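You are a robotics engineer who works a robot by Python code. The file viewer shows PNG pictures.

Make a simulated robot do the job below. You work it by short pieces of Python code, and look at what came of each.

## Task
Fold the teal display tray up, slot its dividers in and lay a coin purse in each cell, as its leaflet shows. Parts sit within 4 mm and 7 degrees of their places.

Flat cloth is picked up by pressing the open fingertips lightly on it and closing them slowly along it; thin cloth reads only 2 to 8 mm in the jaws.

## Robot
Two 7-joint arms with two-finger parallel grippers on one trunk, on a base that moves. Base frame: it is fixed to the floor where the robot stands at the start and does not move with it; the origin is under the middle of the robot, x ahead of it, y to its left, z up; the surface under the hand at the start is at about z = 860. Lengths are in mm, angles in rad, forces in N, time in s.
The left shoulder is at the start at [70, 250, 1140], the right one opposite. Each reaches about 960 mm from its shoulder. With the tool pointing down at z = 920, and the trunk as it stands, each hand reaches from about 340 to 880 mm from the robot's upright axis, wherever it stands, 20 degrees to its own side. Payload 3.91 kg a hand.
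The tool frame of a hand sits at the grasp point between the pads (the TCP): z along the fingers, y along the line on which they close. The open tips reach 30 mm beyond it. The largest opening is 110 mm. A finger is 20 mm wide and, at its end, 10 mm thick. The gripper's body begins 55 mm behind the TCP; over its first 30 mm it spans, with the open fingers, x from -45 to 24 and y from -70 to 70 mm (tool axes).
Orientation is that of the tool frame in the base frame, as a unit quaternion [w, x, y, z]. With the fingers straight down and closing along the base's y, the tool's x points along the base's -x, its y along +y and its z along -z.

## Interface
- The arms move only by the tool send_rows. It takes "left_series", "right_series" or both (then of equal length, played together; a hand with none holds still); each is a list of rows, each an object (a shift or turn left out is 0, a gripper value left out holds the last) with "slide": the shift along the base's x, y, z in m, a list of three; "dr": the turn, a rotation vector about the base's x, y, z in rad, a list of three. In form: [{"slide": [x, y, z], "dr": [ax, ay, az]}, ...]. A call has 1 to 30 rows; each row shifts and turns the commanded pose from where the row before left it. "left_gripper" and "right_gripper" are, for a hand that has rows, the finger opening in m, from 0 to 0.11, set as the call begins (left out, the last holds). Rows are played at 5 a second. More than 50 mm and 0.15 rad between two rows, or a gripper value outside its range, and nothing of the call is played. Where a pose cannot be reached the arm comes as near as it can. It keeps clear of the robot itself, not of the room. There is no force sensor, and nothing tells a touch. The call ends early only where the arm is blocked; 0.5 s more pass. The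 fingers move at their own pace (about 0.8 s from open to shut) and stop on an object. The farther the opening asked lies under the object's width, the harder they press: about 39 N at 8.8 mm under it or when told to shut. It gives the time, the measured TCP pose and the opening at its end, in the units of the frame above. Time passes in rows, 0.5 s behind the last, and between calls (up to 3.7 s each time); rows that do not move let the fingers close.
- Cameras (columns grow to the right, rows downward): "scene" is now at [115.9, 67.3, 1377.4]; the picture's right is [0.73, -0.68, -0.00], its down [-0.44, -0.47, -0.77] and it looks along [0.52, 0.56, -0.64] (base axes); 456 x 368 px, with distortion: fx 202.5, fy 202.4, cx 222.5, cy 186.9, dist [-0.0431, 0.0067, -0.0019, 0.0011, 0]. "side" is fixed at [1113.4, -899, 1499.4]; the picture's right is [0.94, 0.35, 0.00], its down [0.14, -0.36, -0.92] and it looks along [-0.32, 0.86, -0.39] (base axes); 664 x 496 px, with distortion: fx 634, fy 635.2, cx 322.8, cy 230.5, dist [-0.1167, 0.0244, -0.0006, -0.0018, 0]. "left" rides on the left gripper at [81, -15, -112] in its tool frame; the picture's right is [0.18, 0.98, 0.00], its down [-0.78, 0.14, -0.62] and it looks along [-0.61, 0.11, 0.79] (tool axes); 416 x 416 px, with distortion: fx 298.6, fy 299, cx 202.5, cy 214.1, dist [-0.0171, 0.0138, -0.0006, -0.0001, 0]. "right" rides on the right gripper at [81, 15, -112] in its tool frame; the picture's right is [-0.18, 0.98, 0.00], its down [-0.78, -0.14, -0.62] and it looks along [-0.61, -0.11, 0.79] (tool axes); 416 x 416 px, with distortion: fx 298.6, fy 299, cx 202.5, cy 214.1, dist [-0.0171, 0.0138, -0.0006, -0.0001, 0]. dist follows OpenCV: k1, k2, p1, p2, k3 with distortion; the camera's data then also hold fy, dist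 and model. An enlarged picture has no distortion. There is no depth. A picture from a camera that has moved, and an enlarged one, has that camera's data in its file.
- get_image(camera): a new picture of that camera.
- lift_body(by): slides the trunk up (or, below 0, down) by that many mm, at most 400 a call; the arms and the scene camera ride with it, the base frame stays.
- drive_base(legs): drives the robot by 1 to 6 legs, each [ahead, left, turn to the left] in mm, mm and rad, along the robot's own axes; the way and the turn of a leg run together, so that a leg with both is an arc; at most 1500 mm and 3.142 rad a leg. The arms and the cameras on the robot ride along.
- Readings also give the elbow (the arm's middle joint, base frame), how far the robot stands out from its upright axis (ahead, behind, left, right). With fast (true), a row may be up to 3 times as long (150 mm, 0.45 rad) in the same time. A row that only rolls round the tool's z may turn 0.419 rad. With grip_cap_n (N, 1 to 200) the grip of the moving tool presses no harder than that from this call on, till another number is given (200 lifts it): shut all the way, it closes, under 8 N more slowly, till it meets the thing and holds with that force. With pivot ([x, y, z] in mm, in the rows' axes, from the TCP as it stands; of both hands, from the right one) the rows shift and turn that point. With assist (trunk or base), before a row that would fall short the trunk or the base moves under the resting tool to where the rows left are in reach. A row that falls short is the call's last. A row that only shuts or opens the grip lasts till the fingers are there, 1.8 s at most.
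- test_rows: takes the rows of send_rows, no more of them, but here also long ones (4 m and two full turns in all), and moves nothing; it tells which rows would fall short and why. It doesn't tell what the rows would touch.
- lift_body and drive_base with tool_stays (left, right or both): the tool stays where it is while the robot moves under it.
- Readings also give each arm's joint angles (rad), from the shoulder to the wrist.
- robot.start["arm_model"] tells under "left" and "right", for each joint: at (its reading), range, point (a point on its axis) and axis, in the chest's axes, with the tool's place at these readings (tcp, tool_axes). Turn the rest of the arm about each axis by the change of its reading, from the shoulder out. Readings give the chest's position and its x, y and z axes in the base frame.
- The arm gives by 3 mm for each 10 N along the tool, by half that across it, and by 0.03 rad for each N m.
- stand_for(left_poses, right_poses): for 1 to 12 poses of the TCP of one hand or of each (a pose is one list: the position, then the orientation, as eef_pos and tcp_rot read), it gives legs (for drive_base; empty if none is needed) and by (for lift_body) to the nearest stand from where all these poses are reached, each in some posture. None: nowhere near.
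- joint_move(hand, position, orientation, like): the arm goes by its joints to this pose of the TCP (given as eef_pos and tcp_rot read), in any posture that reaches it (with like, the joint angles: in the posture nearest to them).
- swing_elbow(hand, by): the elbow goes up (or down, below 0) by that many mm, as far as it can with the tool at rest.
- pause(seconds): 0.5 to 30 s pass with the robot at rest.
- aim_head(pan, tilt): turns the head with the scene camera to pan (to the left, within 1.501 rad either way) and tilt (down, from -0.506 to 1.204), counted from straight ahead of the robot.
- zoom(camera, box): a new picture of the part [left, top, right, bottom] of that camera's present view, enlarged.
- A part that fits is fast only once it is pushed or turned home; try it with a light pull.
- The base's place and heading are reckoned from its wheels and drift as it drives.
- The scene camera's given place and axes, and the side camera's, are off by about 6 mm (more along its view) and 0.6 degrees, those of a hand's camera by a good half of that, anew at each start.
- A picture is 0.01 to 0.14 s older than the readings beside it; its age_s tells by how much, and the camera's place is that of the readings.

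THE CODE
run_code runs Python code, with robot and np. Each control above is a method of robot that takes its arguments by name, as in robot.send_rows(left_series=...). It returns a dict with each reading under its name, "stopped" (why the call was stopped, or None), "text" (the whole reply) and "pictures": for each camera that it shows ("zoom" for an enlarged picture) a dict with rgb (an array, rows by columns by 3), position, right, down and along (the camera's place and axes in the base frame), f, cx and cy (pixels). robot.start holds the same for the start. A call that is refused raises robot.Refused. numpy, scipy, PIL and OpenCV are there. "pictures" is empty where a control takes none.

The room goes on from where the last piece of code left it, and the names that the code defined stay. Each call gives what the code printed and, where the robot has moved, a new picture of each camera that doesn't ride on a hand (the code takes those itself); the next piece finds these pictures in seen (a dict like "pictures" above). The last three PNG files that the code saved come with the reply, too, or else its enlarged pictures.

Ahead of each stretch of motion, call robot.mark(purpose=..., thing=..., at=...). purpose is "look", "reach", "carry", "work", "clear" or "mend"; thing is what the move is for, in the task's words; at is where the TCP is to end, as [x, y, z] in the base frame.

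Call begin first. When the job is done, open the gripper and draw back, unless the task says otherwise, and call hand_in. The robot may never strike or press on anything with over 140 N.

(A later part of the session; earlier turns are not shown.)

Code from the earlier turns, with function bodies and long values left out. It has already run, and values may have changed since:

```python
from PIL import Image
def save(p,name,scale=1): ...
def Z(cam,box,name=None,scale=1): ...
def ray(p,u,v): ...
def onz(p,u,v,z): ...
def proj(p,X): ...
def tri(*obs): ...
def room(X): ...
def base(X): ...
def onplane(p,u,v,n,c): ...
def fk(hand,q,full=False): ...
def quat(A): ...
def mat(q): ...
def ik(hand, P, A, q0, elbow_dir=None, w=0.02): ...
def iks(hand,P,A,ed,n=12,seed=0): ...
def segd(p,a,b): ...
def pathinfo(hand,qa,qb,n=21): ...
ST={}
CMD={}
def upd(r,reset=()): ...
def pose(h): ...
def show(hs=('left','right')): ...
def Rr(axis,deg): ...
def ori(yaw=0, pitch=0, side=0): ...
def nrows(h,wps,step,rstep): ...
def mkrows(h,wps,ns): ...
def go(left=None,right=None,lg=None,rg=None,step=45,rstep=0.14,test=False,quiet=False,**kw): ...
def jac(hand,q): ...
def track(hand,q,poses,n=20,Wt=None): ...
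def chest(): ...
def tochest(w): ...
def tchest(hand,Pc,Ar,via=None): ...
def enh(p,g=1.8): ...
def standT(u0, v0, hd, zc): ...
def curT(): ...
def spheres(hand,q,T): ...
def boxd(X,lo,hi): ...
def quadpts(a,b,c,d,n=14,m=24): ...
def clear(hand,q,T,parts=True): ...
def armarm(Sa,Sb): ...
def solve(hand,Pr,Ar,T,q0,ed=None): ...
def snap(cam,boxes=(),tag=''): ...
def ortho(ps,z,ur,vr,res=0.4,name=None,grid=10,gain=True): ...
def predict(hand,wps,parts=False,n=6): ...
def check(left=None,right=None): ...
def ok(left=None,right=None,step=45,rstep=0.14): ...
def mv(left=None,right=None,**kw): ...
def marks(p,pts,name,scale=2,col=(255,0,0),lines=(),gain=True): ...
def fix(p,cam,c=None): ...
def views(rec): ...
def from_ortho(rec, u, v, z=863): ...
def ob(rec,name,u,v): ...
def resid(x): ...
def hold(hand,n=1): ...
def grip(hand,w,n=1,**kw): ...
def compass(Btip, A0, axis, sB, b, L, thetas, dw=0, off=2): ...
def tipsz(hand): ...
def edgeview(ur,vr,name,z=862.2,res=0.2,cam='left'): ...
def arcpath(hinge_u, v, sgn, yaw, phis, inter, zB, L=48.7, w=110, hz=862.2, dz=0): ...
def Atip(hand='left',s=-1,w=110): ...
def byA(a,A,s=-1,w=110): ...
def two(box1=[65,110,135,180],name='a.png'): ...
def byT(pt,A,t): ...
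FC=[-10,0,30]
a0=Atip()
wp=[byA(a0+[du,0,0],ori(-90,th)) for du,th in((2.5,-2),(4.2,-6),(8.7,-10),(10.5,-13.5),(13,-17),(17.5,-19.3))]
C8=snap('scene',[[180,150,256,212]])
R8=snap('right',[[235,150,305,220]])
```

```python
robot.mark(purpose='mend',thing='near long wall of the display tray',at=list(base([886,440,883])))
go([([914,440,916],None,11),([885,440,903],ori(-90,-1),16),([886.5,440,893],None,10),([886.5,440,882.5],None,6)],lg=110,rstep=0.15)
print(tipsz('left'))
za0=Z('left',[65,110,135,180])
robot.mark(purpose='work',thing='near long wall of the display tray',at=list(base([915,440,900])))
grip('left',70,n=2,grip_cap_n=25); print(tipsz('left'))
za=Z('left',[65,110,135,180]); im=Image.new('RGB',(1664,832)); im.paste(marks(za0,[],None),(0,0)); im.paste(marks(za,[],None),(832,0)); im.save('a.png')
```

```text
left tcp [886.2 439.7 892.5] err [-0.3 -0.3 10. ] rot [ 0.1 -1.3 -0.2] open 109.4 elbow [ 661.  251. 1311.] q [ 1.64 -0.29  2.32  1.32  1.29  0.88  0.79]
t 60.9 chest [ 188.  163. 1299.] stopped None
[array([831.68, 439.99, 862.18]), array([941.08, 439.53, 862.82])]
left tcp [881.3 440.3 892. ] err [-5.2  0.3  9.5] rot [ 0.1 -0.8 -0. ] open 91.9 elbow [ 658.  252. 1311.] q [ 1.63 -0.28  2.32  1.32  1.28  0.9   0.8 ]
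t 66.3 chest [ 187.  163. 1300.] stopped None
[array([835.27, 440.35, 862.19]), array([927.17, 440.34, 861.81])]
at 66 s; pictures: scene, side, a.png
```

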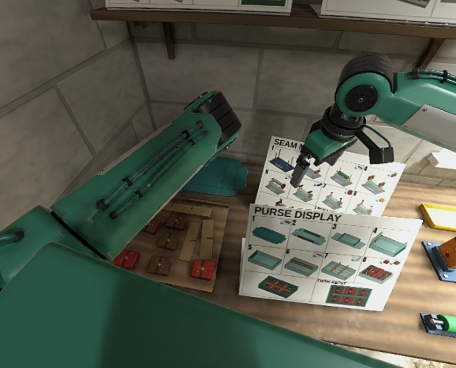

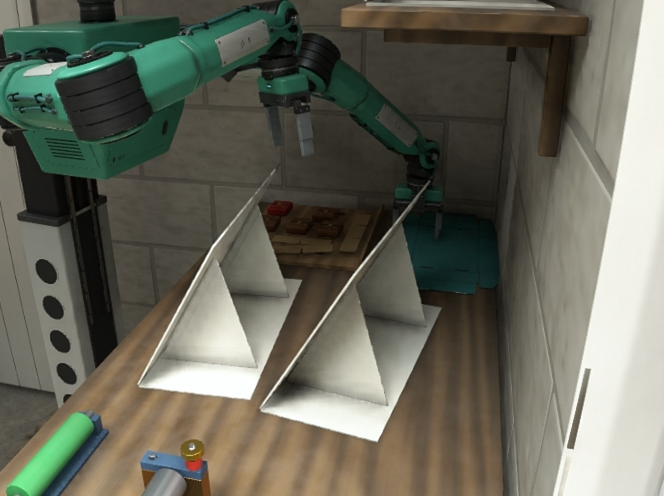

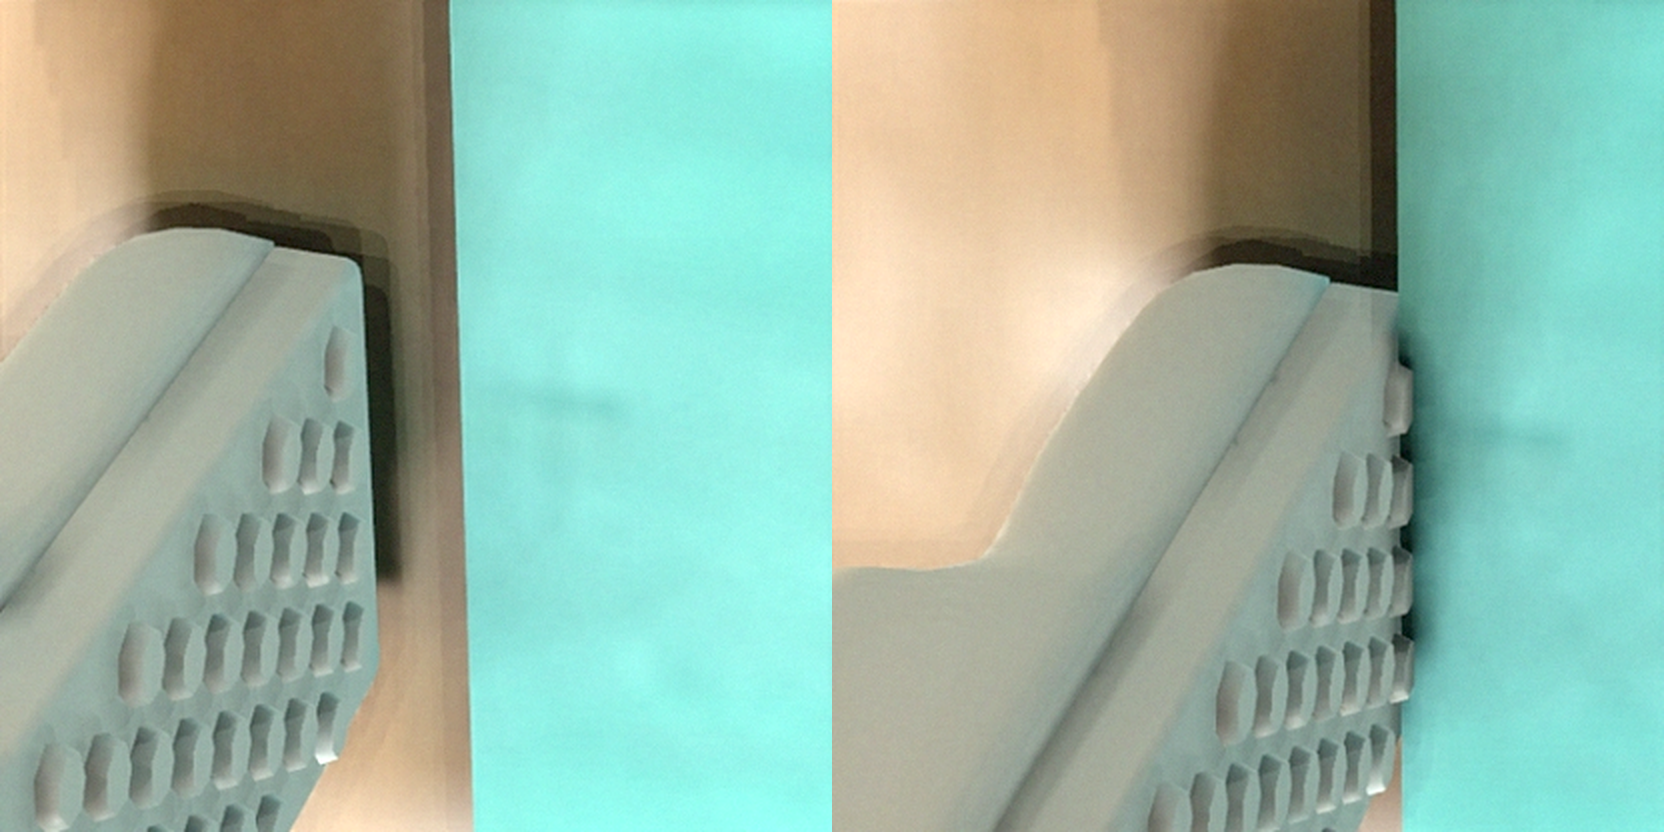

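```python
robot.mark(purpose='mend',thing='near long wall of the display tray',at=list(base([883,440,882])))
grip('left',104,grip_cap_n=200)
go([([883,440,882.0],ori(-90,0.8))]); print(tipsz('left'))
za0=Z('left',[65,110,135,180])
robot.mark(purpose='work',thing='near long wall of the display tray',at=list(base([915,440,900])))
grip('left',70,n=1,grip_cap_n=20); print(tipsz('left'))
za=Z('left',[65,110,135,180]); im=Image.new('RGB',(1664,832)); im.paste(marks(za0,[],None),(0,0)); im.paste(marks(za,[],None),(832,0)); im.save('a.png')
```

```text
left tcp [883.1 440.2 891.3] err [-3.4  0.2  8.8] rot [ 0.  -1.6 -0. ] open 102.2 elbow [ 662.  251. 1312.] q [ 1.64 -0.29  2.32  1.33  1.29  0.88  0.79]
t 67.1 chest [ 188.  163. 1300.] stopped None
left tcp [882.5 439.9 890.8] err [-0.5 -0.1  8.8] rot [ 0.1 -0.6 -0. ] open 103.3 elbow [ 658.  249. 1315.] q [ 1.64 -0.29  2.33  1.35  1.31  0.86  0.76]
t 67.7 chest [ 190.  162. 1299.] stopped None
[array([831.6 , 440.  , 859.56]), array([934.87, 439.99, 862.06])]
left tcp [877.5 440.5 891.6] err [-5.5  0.5  9.6] rot [-0.1 -0.7 -0.1] open 86.4 elbow [ 658.  249. 1315.] q [ 1.65 -0.29  2.33  1.36  1.32  0.85  0.76]
t 72.8 chest [ 187.  162. 1301.] stopped None
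[array([835.12, 440.54, 860.51]), array([921.49, 440.42, 862.71])]
at 73 s; pictures: scene, side, a.png
```

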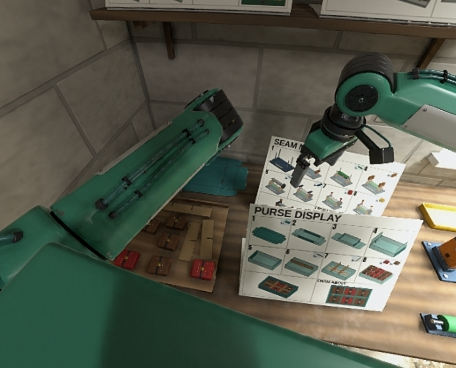

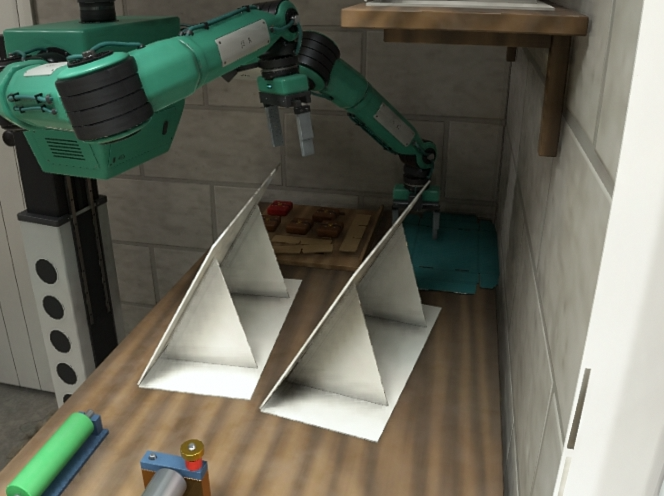

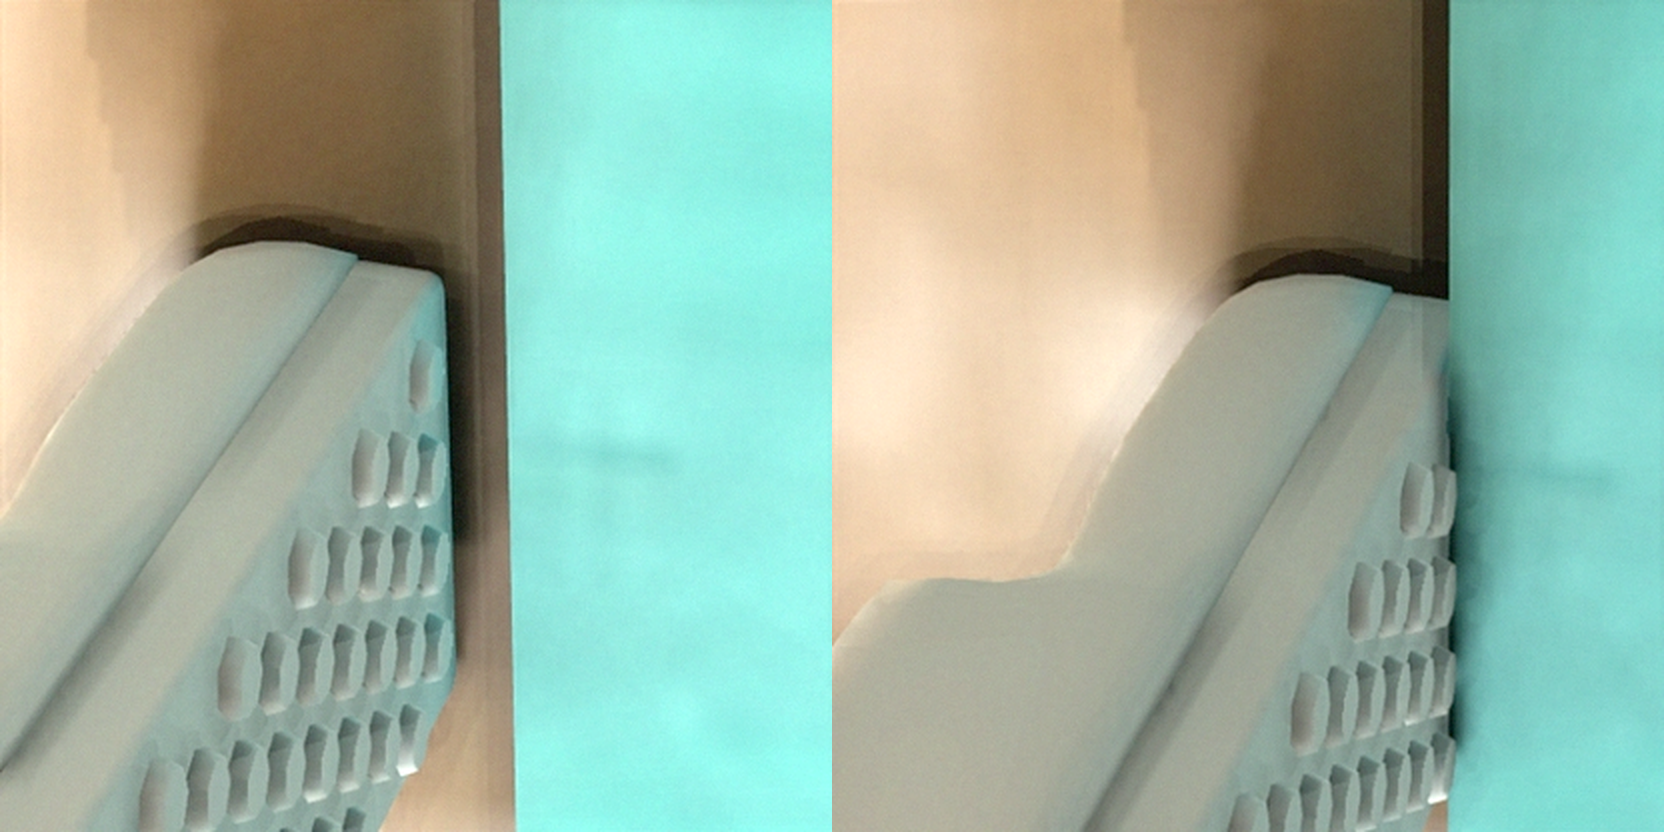

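```python
A0=ori(-90,0.8); Bt=room(CMD['left'][0])+A0@np.array([0,86.4/2+8,30]); print(Bt)
wp=compass(Bt,A0,[0,1,0],1,38,48.7,[4,8,12,16,20,24,28],dw=-0.3,off=8)
check(wp)
if mv(wp,lg=45,grip_cap_n=20):
    print(tipsz('left')); za,zb=two([45,60,245,260])
```

```text
[934.61 440.   852.72]
left q_end [ 1.42 -0.06  2.19  0.63  0.96  1.54  1.25] {'back': 37}
arm-arm 85
left tcp [900.7 440.4 910.6] err [-5.6  0.4  9.6] rot [-0.1  1.5  0.1] open 64.4 elbow [ 680.  330. 1241.] q [ 1.45 -0.09  2.19  0.7   0.95  1.55  1.22]
t 77.2 chest [ 187.  162. 1301.] stopped None
[array([858.01, 440.35, 899.77]), array([914.48, 440.43, 868.82])]
at 77 s; pictures: scene, side, a.png
```

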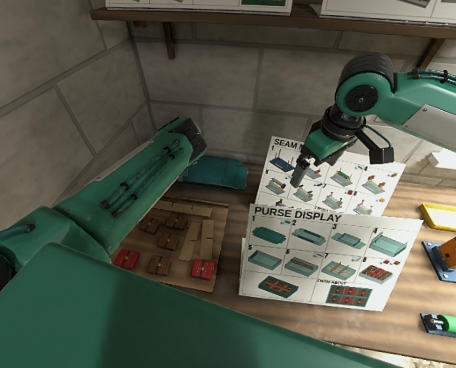

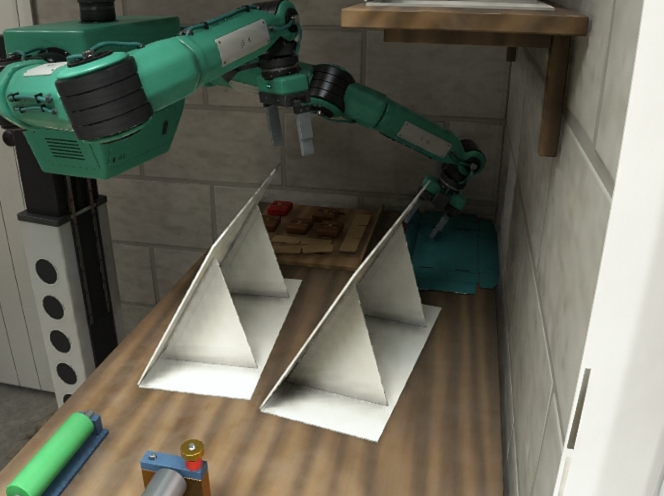

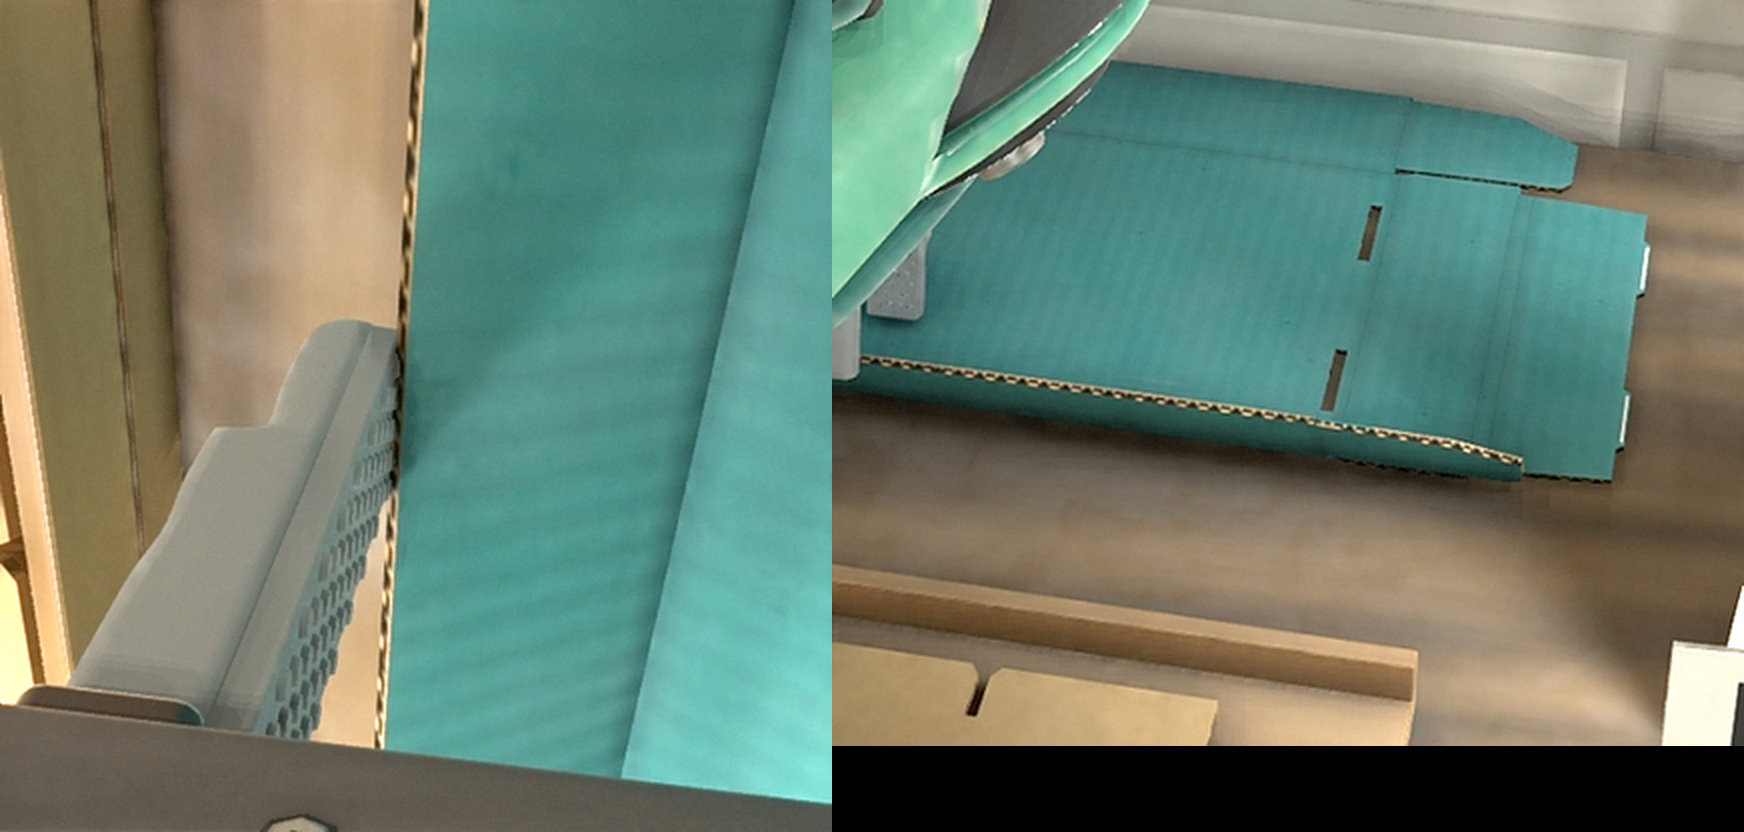

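```python
r=robot.pause(seconds=0.5); upd(r); show(('left',))
def wall_angle(p,px,hinge_u,sgn,L=48.7,hz=862.2):
    # px: pixel on the inner corner of the free edge; wall hinged along v
    o,d=ray(p,*px); o=room(o); d=room(d); o2=np.array([o[0]-hinge_u,o[2]-hz]); d2=d[[0,2]]/np.linalg.norm(d[[0,2]])
    b=o2@d2; disc=b*b-(o2@o2-L*L); out=[]
    for s in(-1,1):
        X=o2+d2*(-b+s*np.sqrt(max(disc,0))); out.append(round(np.degrees(np.arctan2(X[1],-sgn*X[0])),1))
    return out
za=Z('left',[45,60,245,260]); save(enh(za),'b.png',2); ZA62=za
robot.mark(purpose='work',thing='near long wall of the display tray',at=list(base([875,440,905])))
go([([895,440,912],ori(-90,-16)),([876,440,906],ori(-90,4))],lg=90,grip_cap_n=200,step=12); print(tipsz('left'))
za,zb=two([45,60,245,260])
```

```text
left tcp [901.2 440.8 915.7] err [-5.1  0.8 14.7] rot [-0.1  2.2  0.4] open 49.6 elbow [ 679.  333. 1243.] q [ 1.45 -0.08  2.18  0.67  0.95  1.58  1.23]
t 79.8 chest [ 185.  163. 1300.] stopped None
left tcp [874.4 441.4 908.1] err [-1.6  1.4  2.1] rot [-0.   0.   0.1] open 89.6 elbow [ 655.  244. 1340.] q [ 1.71 -0.31  2.37  1.45  1.36  0.81  0.68]
t 81.2 chest [ 192.  163. 1299.] stopped None
[array([831.82, 441.3 , 875.06]), array([921.2 , 441.43, 881.28])]
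at 81 s; pictures: scene, side, b.png, a.png
```

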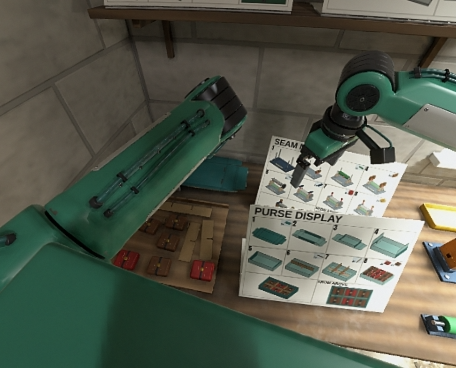

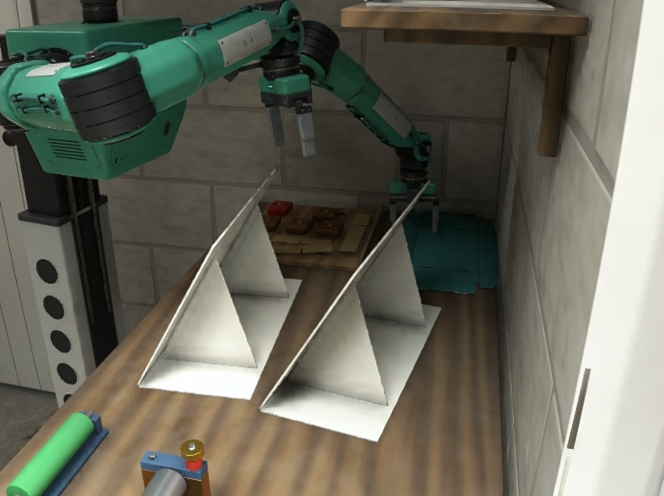

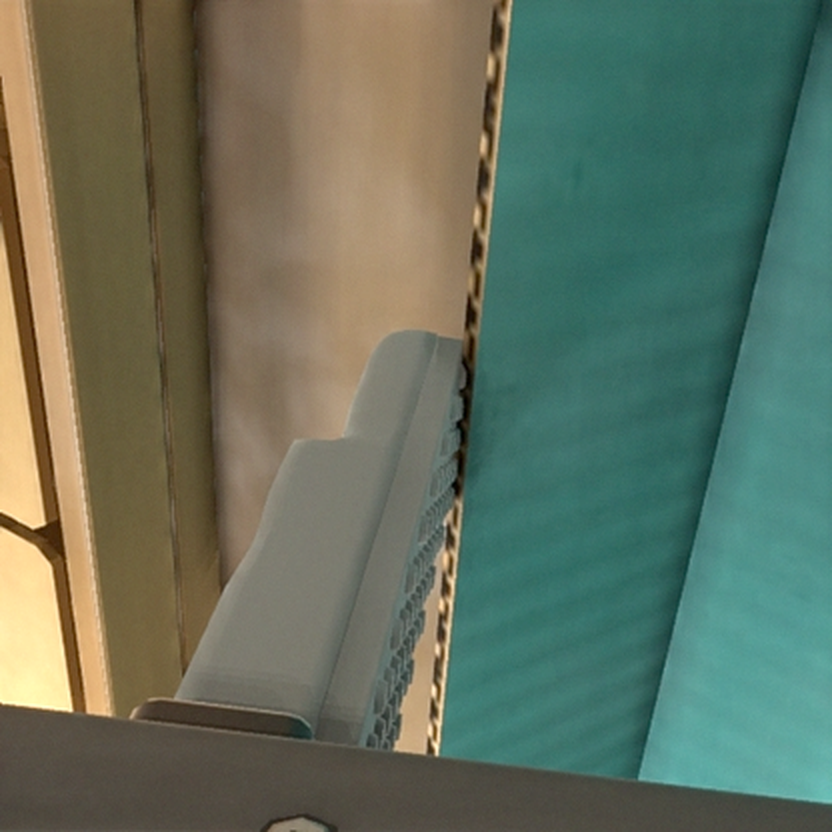

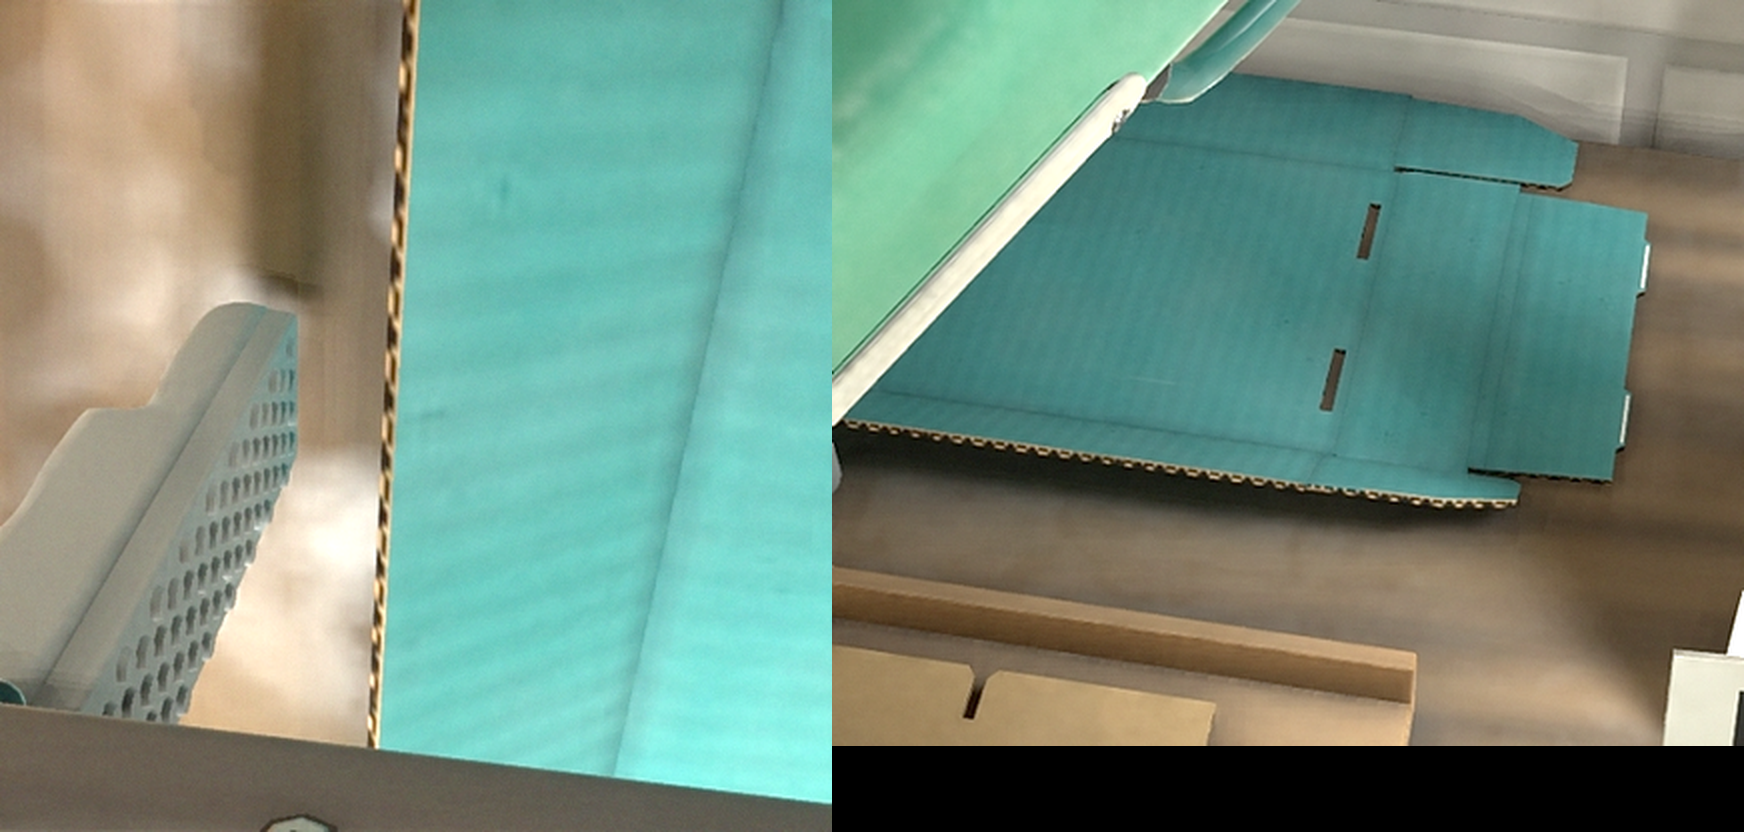

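```python
p=fix(ZA62,'left'); print(room(onz(p,730/2,350/2,862.2)), wall_angle(p,(478/2,350/2),882,1))
p=fix(za,'left'); print(room(onz(p,705/2,350/2,862.2)), wall_angle(p,(400/2,350/2),882,1))
p=fix(zb,'scene'); print(wall_angle(p,((1100-832)/2,453/2),882,1), room(onz(p,(1100-832)/2,424/2,862.2)))
```

```text
[883.08 442.08 862.2 ] [np.float64(77.5), np.float64(-11.1)]
[881.43 446.09 862.2 ] [np.float64(35.6), np.float64(-28.7)]
[np.float64(36.3), np.float64(-116.2)] [880.64 351.09 862.2 ]
at 81 s; pictures: none, as the robot has not moved
```

```python
def facept(hu,sgn,ph,r,hz=862.2,t=2.8):
    f=np.radians(ph); return np.array([hu+sgn*(-r*np.cos(f)-t*np.sin(f)),hz+r*np.sin(f)-t*np.cos(f)])
AV=ori(-90,0); w=90
pts=[facept(882,1,ph,48.7)+[4,-14] for ph in(36,50,65,80)]+[facept(882,1,ph,36)+[1.2+2*np.sin(np.radians(ph)),-1.5+2*np.cos(np.radians(ph))] for ph in(92,105,117,128)]
wp=[byA([a[0],440,a[1]],AV,w=w) for a in pts]; print([a.round(1) for a in pts]); check(wp)
robot.mark(purpose='work',thing='near long wall of the display tray',at=list(base(wp[-1][0])))
if mv(wp):
    print(tipsz('left')); za,zb=two([45,40,265,260])
```

```text
[array([845. , 874.6]), array([852.6, 883.7]), array([862.9, 891.2]), array([874.8, 895.7]), array([883.7, 896.7]), array([891.7, 895.7]), array([898.8, 893.1]), array([904.7, 889.6])]
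left q_end [ 1.6  -0.21  2.25  1.05  1.17  1.02  0.99] {}
arm-arm 78
left tcp [946.6 440.1 923. ] err [-3.2  0.1  3.4] rot [ 0.   0.5 -0. ] open 90.0 elbow [ 671.  278. 1301.] q [ 1.61 -0.22  2.24  1.08  1.18  1.03  0.98]
t 83.2 chest [ 191.  163. 1299.] stopped None
[array([901.33, 440.11, 893.38]), array([991.33, 440.11, 892.62])]
at 83 s; pictures: scene, side, a.png
```

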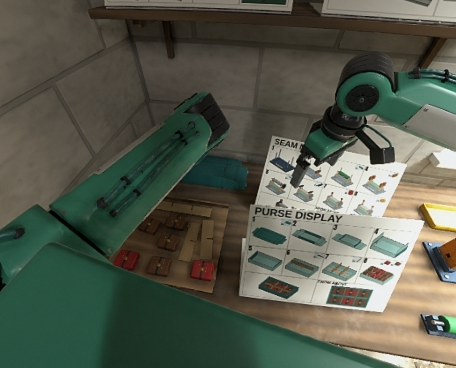

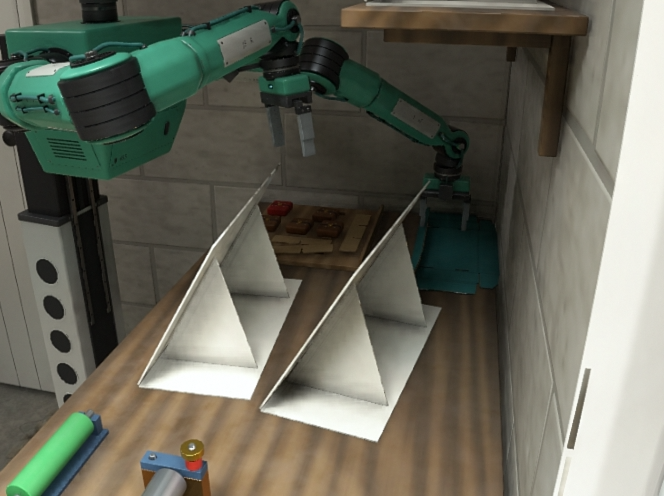

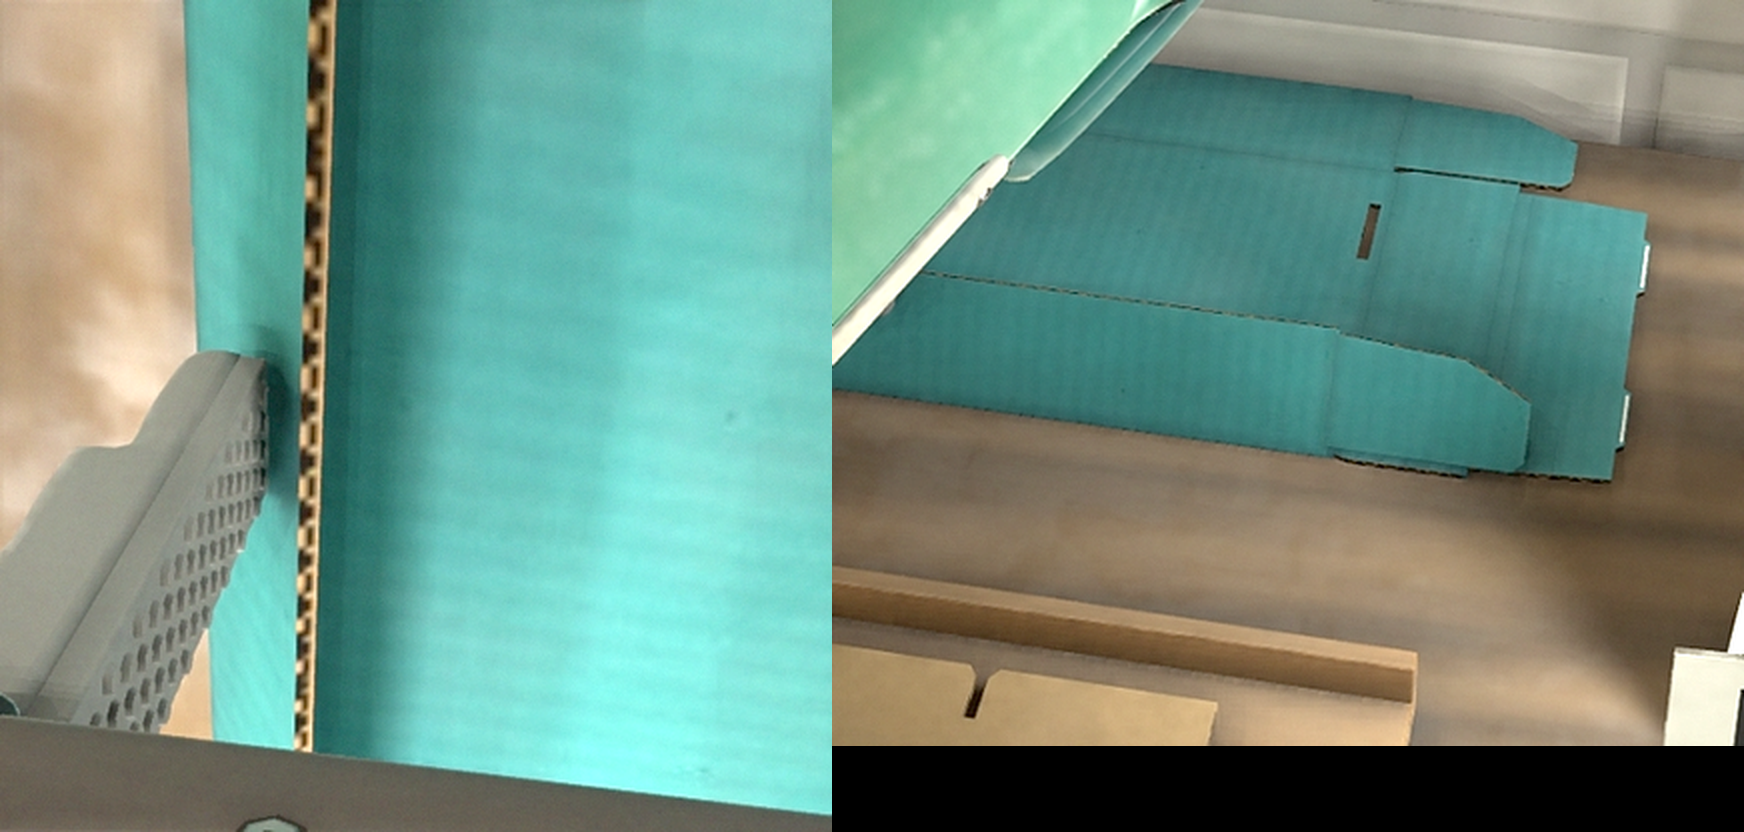

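```python
print('bent',wall_angle(fix(za,'left'),(326/2,350/2),882,1))
pts=[[890,897],[868,897]]
if mv([byA([a[0],440,a[1]],AV,w=90) for a in pts]):
    print(tipsz('left')); za,zb=two([45,40,265,260])
```

```text
bent [np.float64(123.9), np.float64(-103.7)]
left tcp [911.2 441.4 927.1] err [-1.8  1.4  0.1] rot [-0.1 -0.1  0.1] open 89.8 elbow [ 663.  258. 1328.] q [ 1.68 -0.27  2.29  1.27  1.22  0.95  0.86]
t 84.2 chest [ 192.  163. 1300.] stopped None
[array([866.35, 441.34, 897.04]), array([956.15, 441.46, 897.16])]
at 84 s; pictures: scene, side, a.png
```

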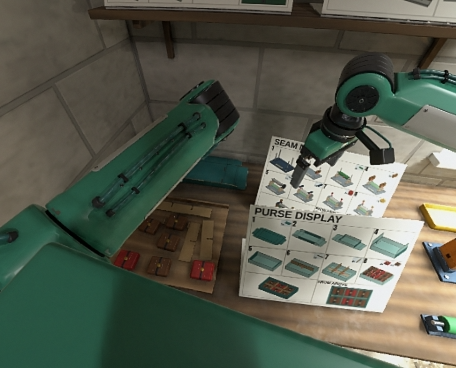

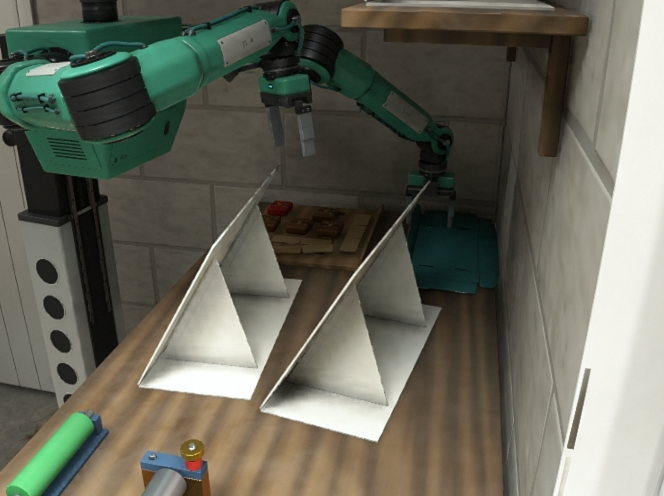

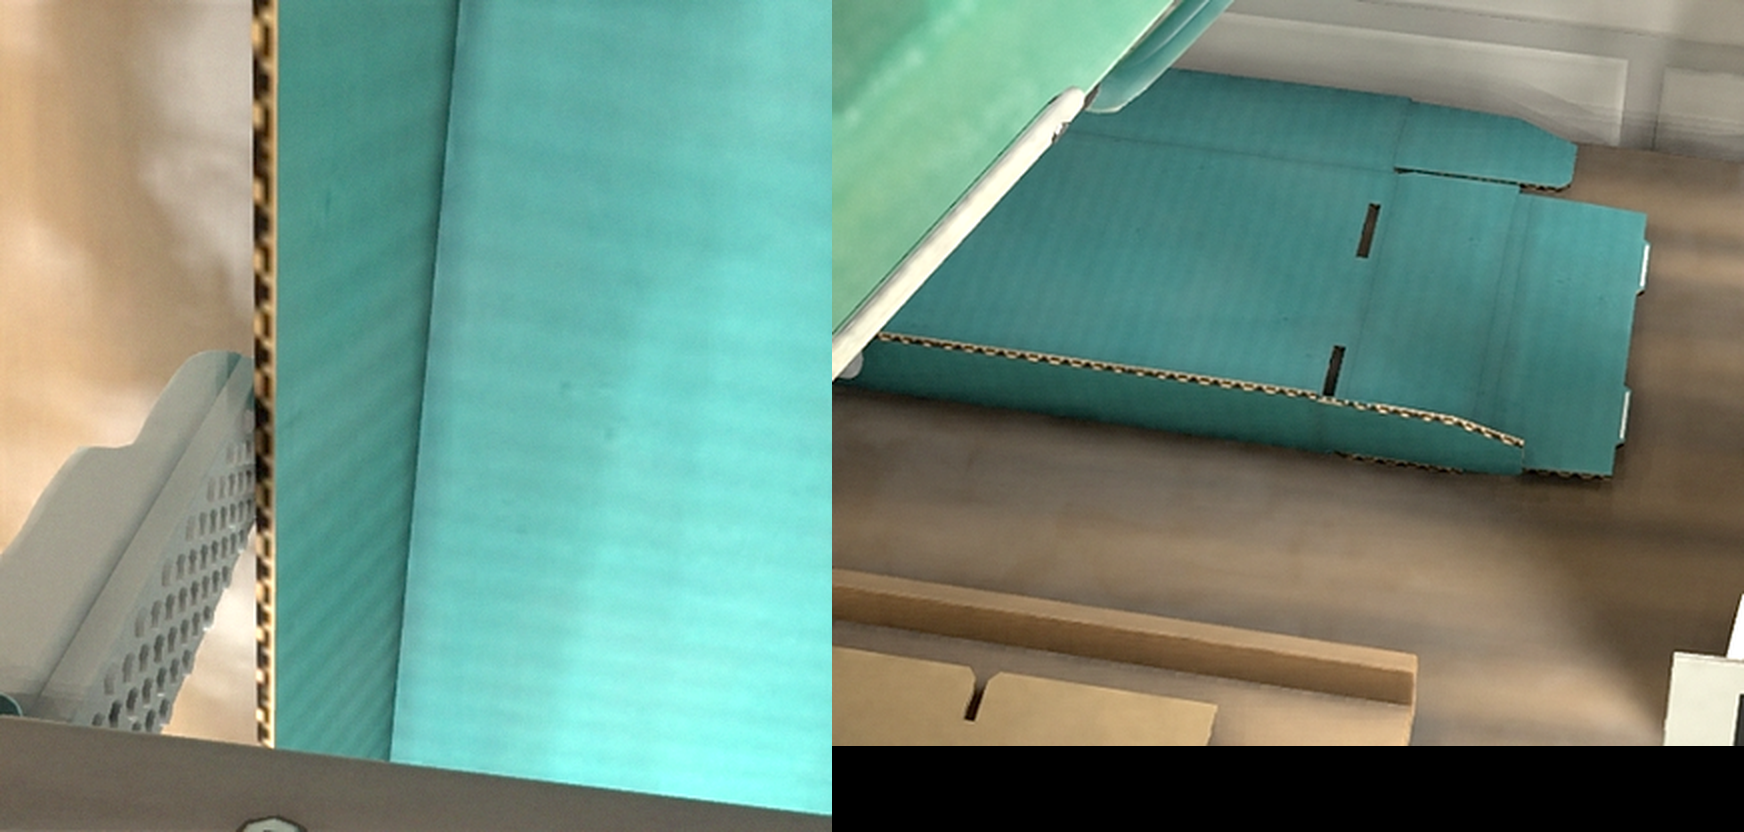

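```python
print(wall_angle(fix(za,'left'),(277/2,350/2),882,1), room(onz(fix(za,'left'),428/2,350/2,862.2)))
if mv([byA([853,440,893],AV,w=90)]):
    print(tipsz('left')); za,zb=two([45,40,265,260])
```

```text
[np.float64(75.5), np.float64(-51.7)] [884.43 437.44 862.2 ]
left tcp [897.  441.  923.1] err [-1.   1.   0.1] rot [-0.1 -0.2  0.1] open 89.7 elbow [ 658.  250. 1333.] q [ 1.69 -0.29  2.31  1.33  1.24  0.93  0.82]
t 84.9 chest [ 192.  163. 1300.] stopped None
[array([852.27, 440.85, 892.92]), array([941.97, 440.98, 893.29])]
at 85 s; pictures: scene, side, a.png
```

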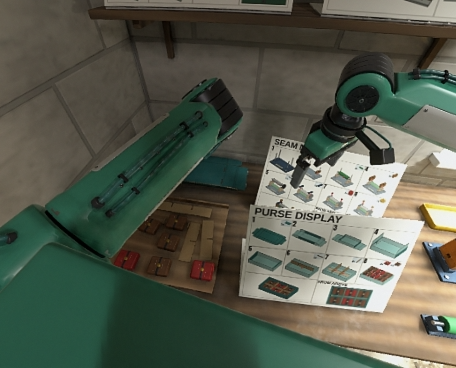

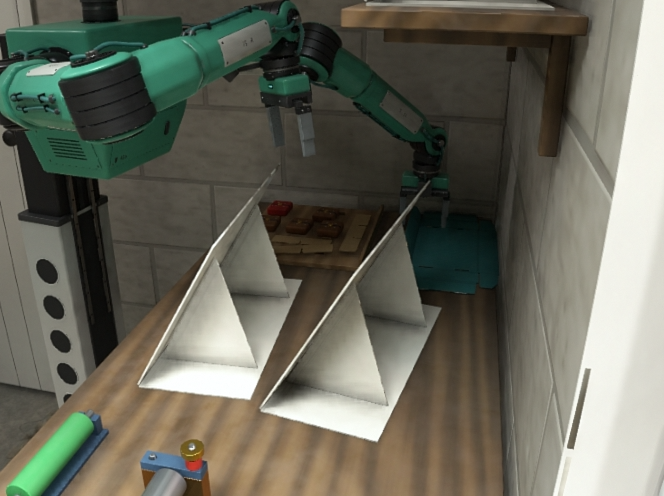

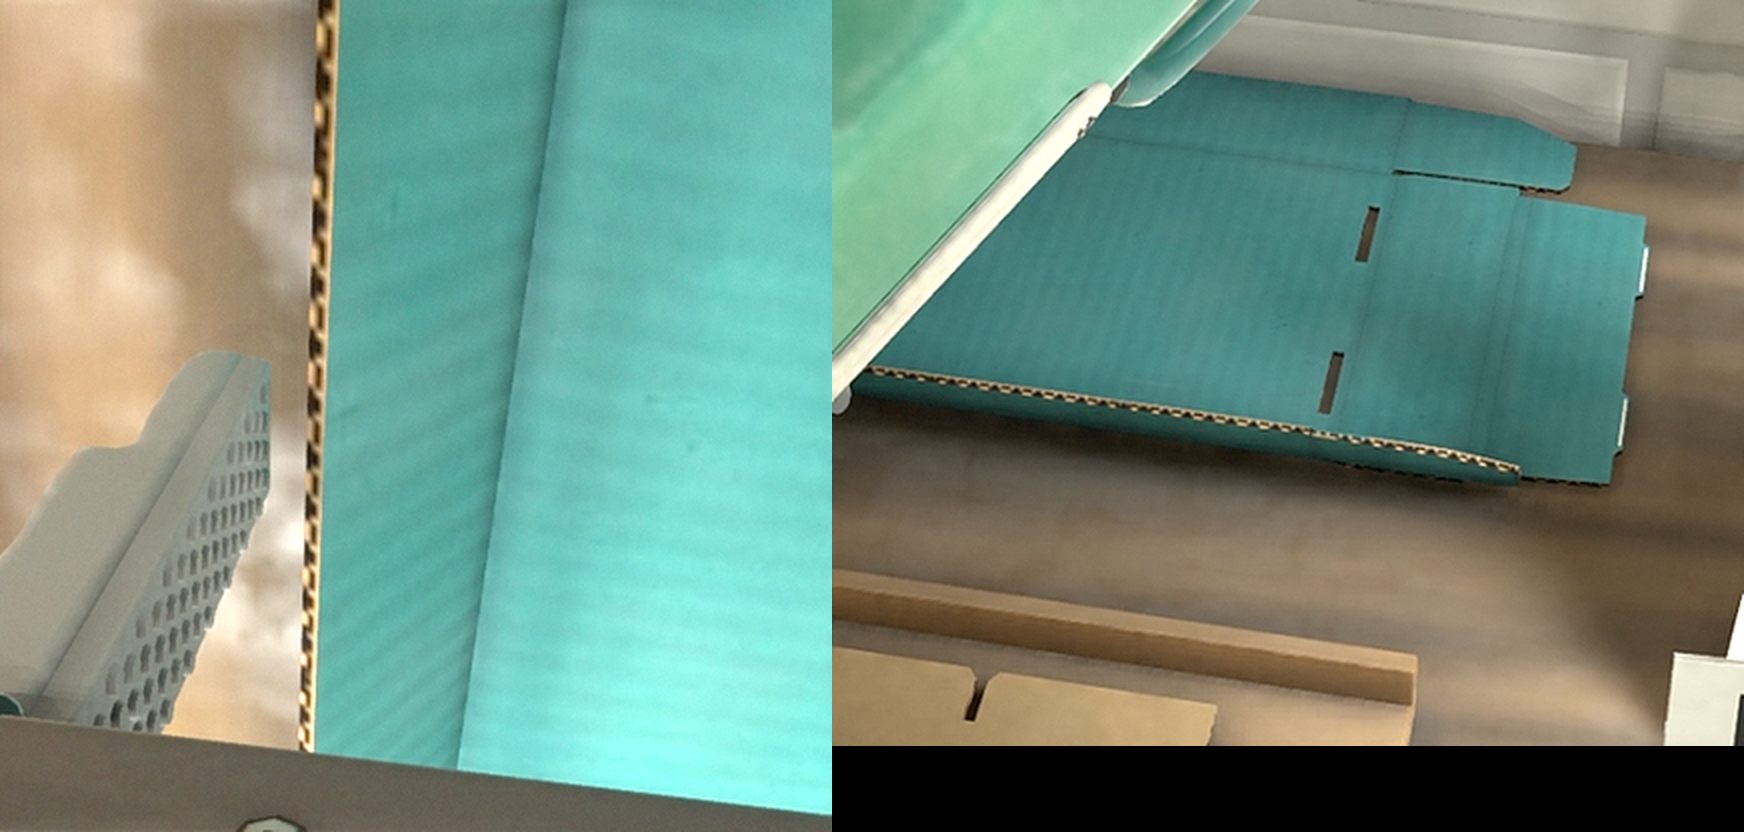

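```python
p=fix(za,'left'); hu=room(onz(p,517/2,350/2,862.2))[0]; print(hu,wall_angle(p,(328/2,350/2),hu,1))
p=fix(zb,'scene'); print(wall_angle(p,((1100-832)/2,400/2),882,1))
```

```text
882.3388606261514 [np.float64(61.6), np.float64(-43.1)]
[np.float64(58.7), np.float64(-141.1)]
at 85 s; pictures: none, as the robot has not moved
```

```python
def pushpts(hu,sgn,phs,r=36,extra=2.5,off=(1.2,-1.0)):
    out=[]
    for ph in phs:
        f=np.radians(ph); out.append(facept(hu,sgn,ph,r)+np.array([sgn*extra*np.sin(f)+off[0],extra*1.5*np.cos(f)+off[1]]))
    return out
pts=[np.array([866,894.])]+pushpts(882,1,[92,110,128,143,156])
wp=[byA([a[0],440,a[1]],AV,w=90) for a in pts]; print([a.round(1) for a in pts]); check(wp)
robot.mark(purpose='work',thing='near long wall of the display tray',at=list(base([964,440,894])))
if mv(wp):
    print(tipsz('left')); za,zb=two([45,40,265,260])
```

```text
[array([866., 894.]), array([884.2, 897.1]), array([895.2, 894.7]), array([905.1, 889. ]), array([911.8, 882.1]), array([916., 875.])]
left q_end [ 1.55 -0.17  2.24  0.96  1.16  1.02  1.04] {}
arm-arm 86
left tcp [955.9 442.  915.3] err [-5.   2.  10.3] rot [0.1 1.3 0.1] open 90.7 elbow [ 673.  289. 1285.] q [ 1.57 -0.18  2.23  0.98  1.15  1.06  1.03]
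t 86.3 chest [ 188.  164. 1301.] stopped None
[array([909.93, 441.96, 886.33]), array([1000.61,  442.09,  884.28])]
at 86 s; pictures: scene, side, a.png
```

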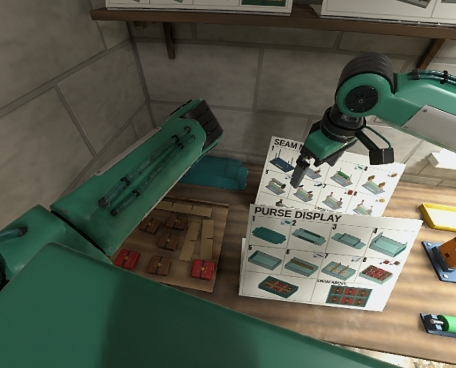

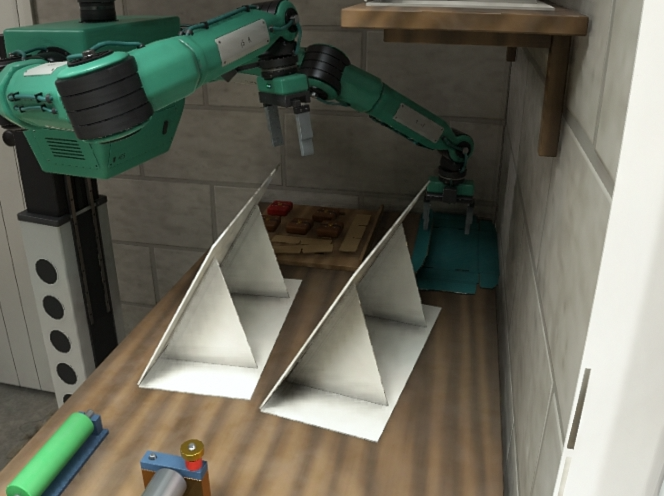

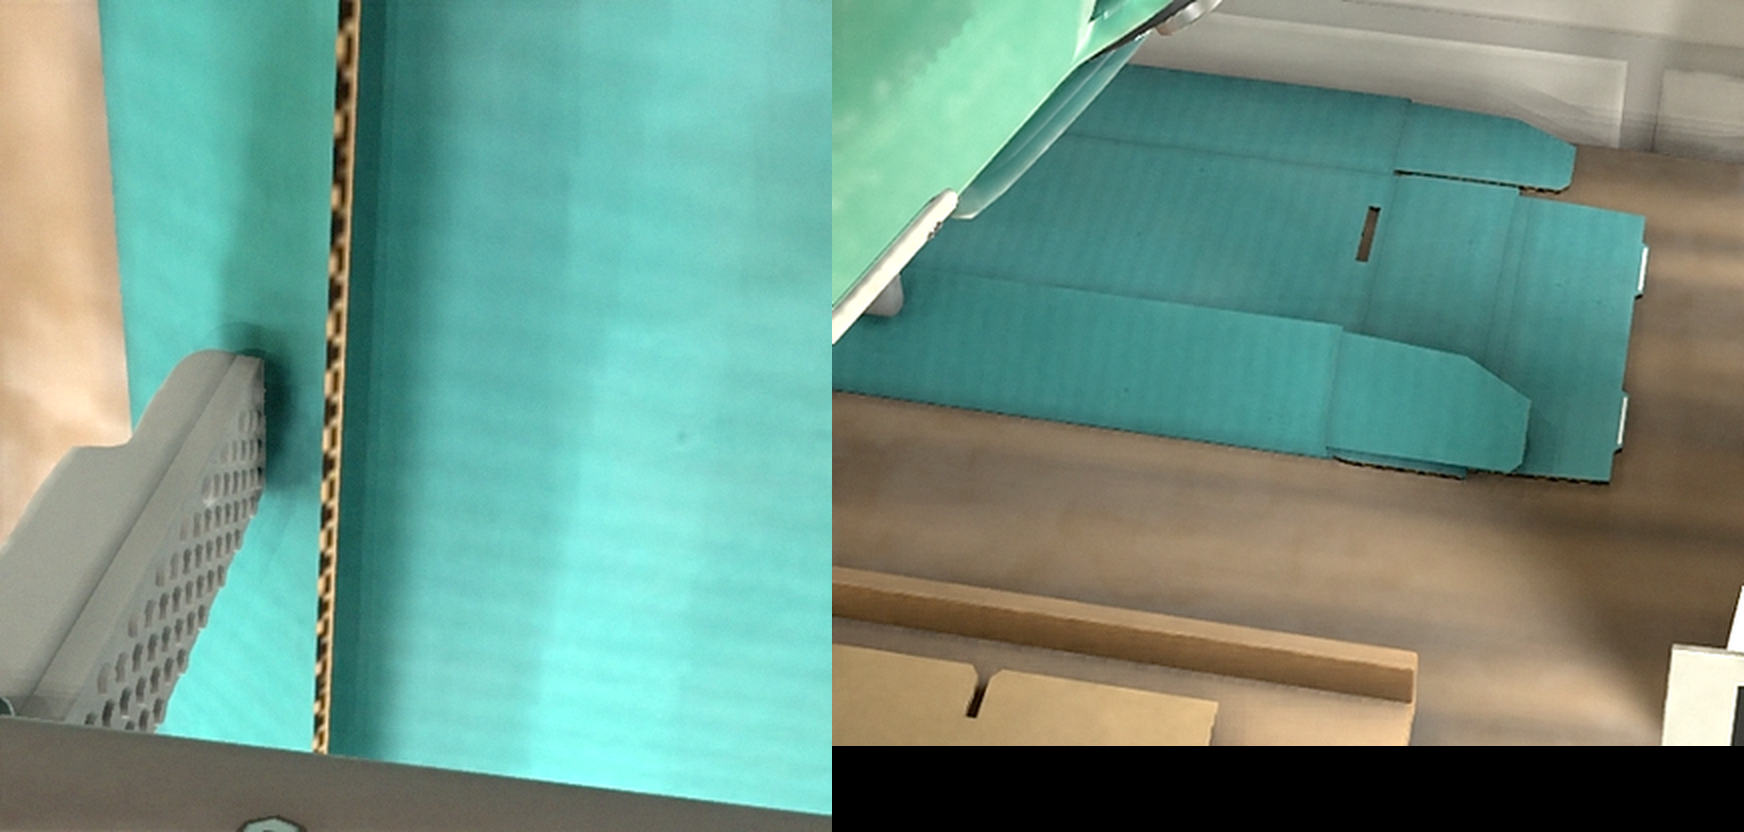

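```python
print('bent',wall_angle(fix(za,'left'),(346/2,350/2),882,1))
r=robot.pause(seconds=3.0); upd(r); show(('left',))
pts=[[906,888],[890,897],[868,897],[856,894]]
if mv([byA([a[0],440,a[1]],AV,w=90) for a in pts]):
    print(tipsz('left')); za,zb=two([45,40,265,260])
```

```text
bent [np.float64(141.8), np.float64(-122.1)]
left tcp [957.1 441.3 912.2] err [-3.9  1.3  7.2] rot [-0.   1.1 -0. ] open 90.5 elbow [ 675.  290. 1283.] q [ 1.57 -0.18  2.23  0.98  1.16  1.05  1.03]
t 91.5 chest [ 190.  163. 1300.] stopped None
left tcp [898.3 440.3 925.1] err [-2.7  0.3  1.1] rot [-0.2 -0.2  0.1] open 89.8 elbow [ 660.  254. 1333.] q [ 1.69 -0.28  2.31  1.32  1.24  0.93  0.83]
t 92.7 chest [ 192.  164. 1301.] stopped None
[array([853.49, 440.12, 894.98]), array([943.29, 440.25, 895.22])]
at 93 s; pictures: scene, side, a.png
```

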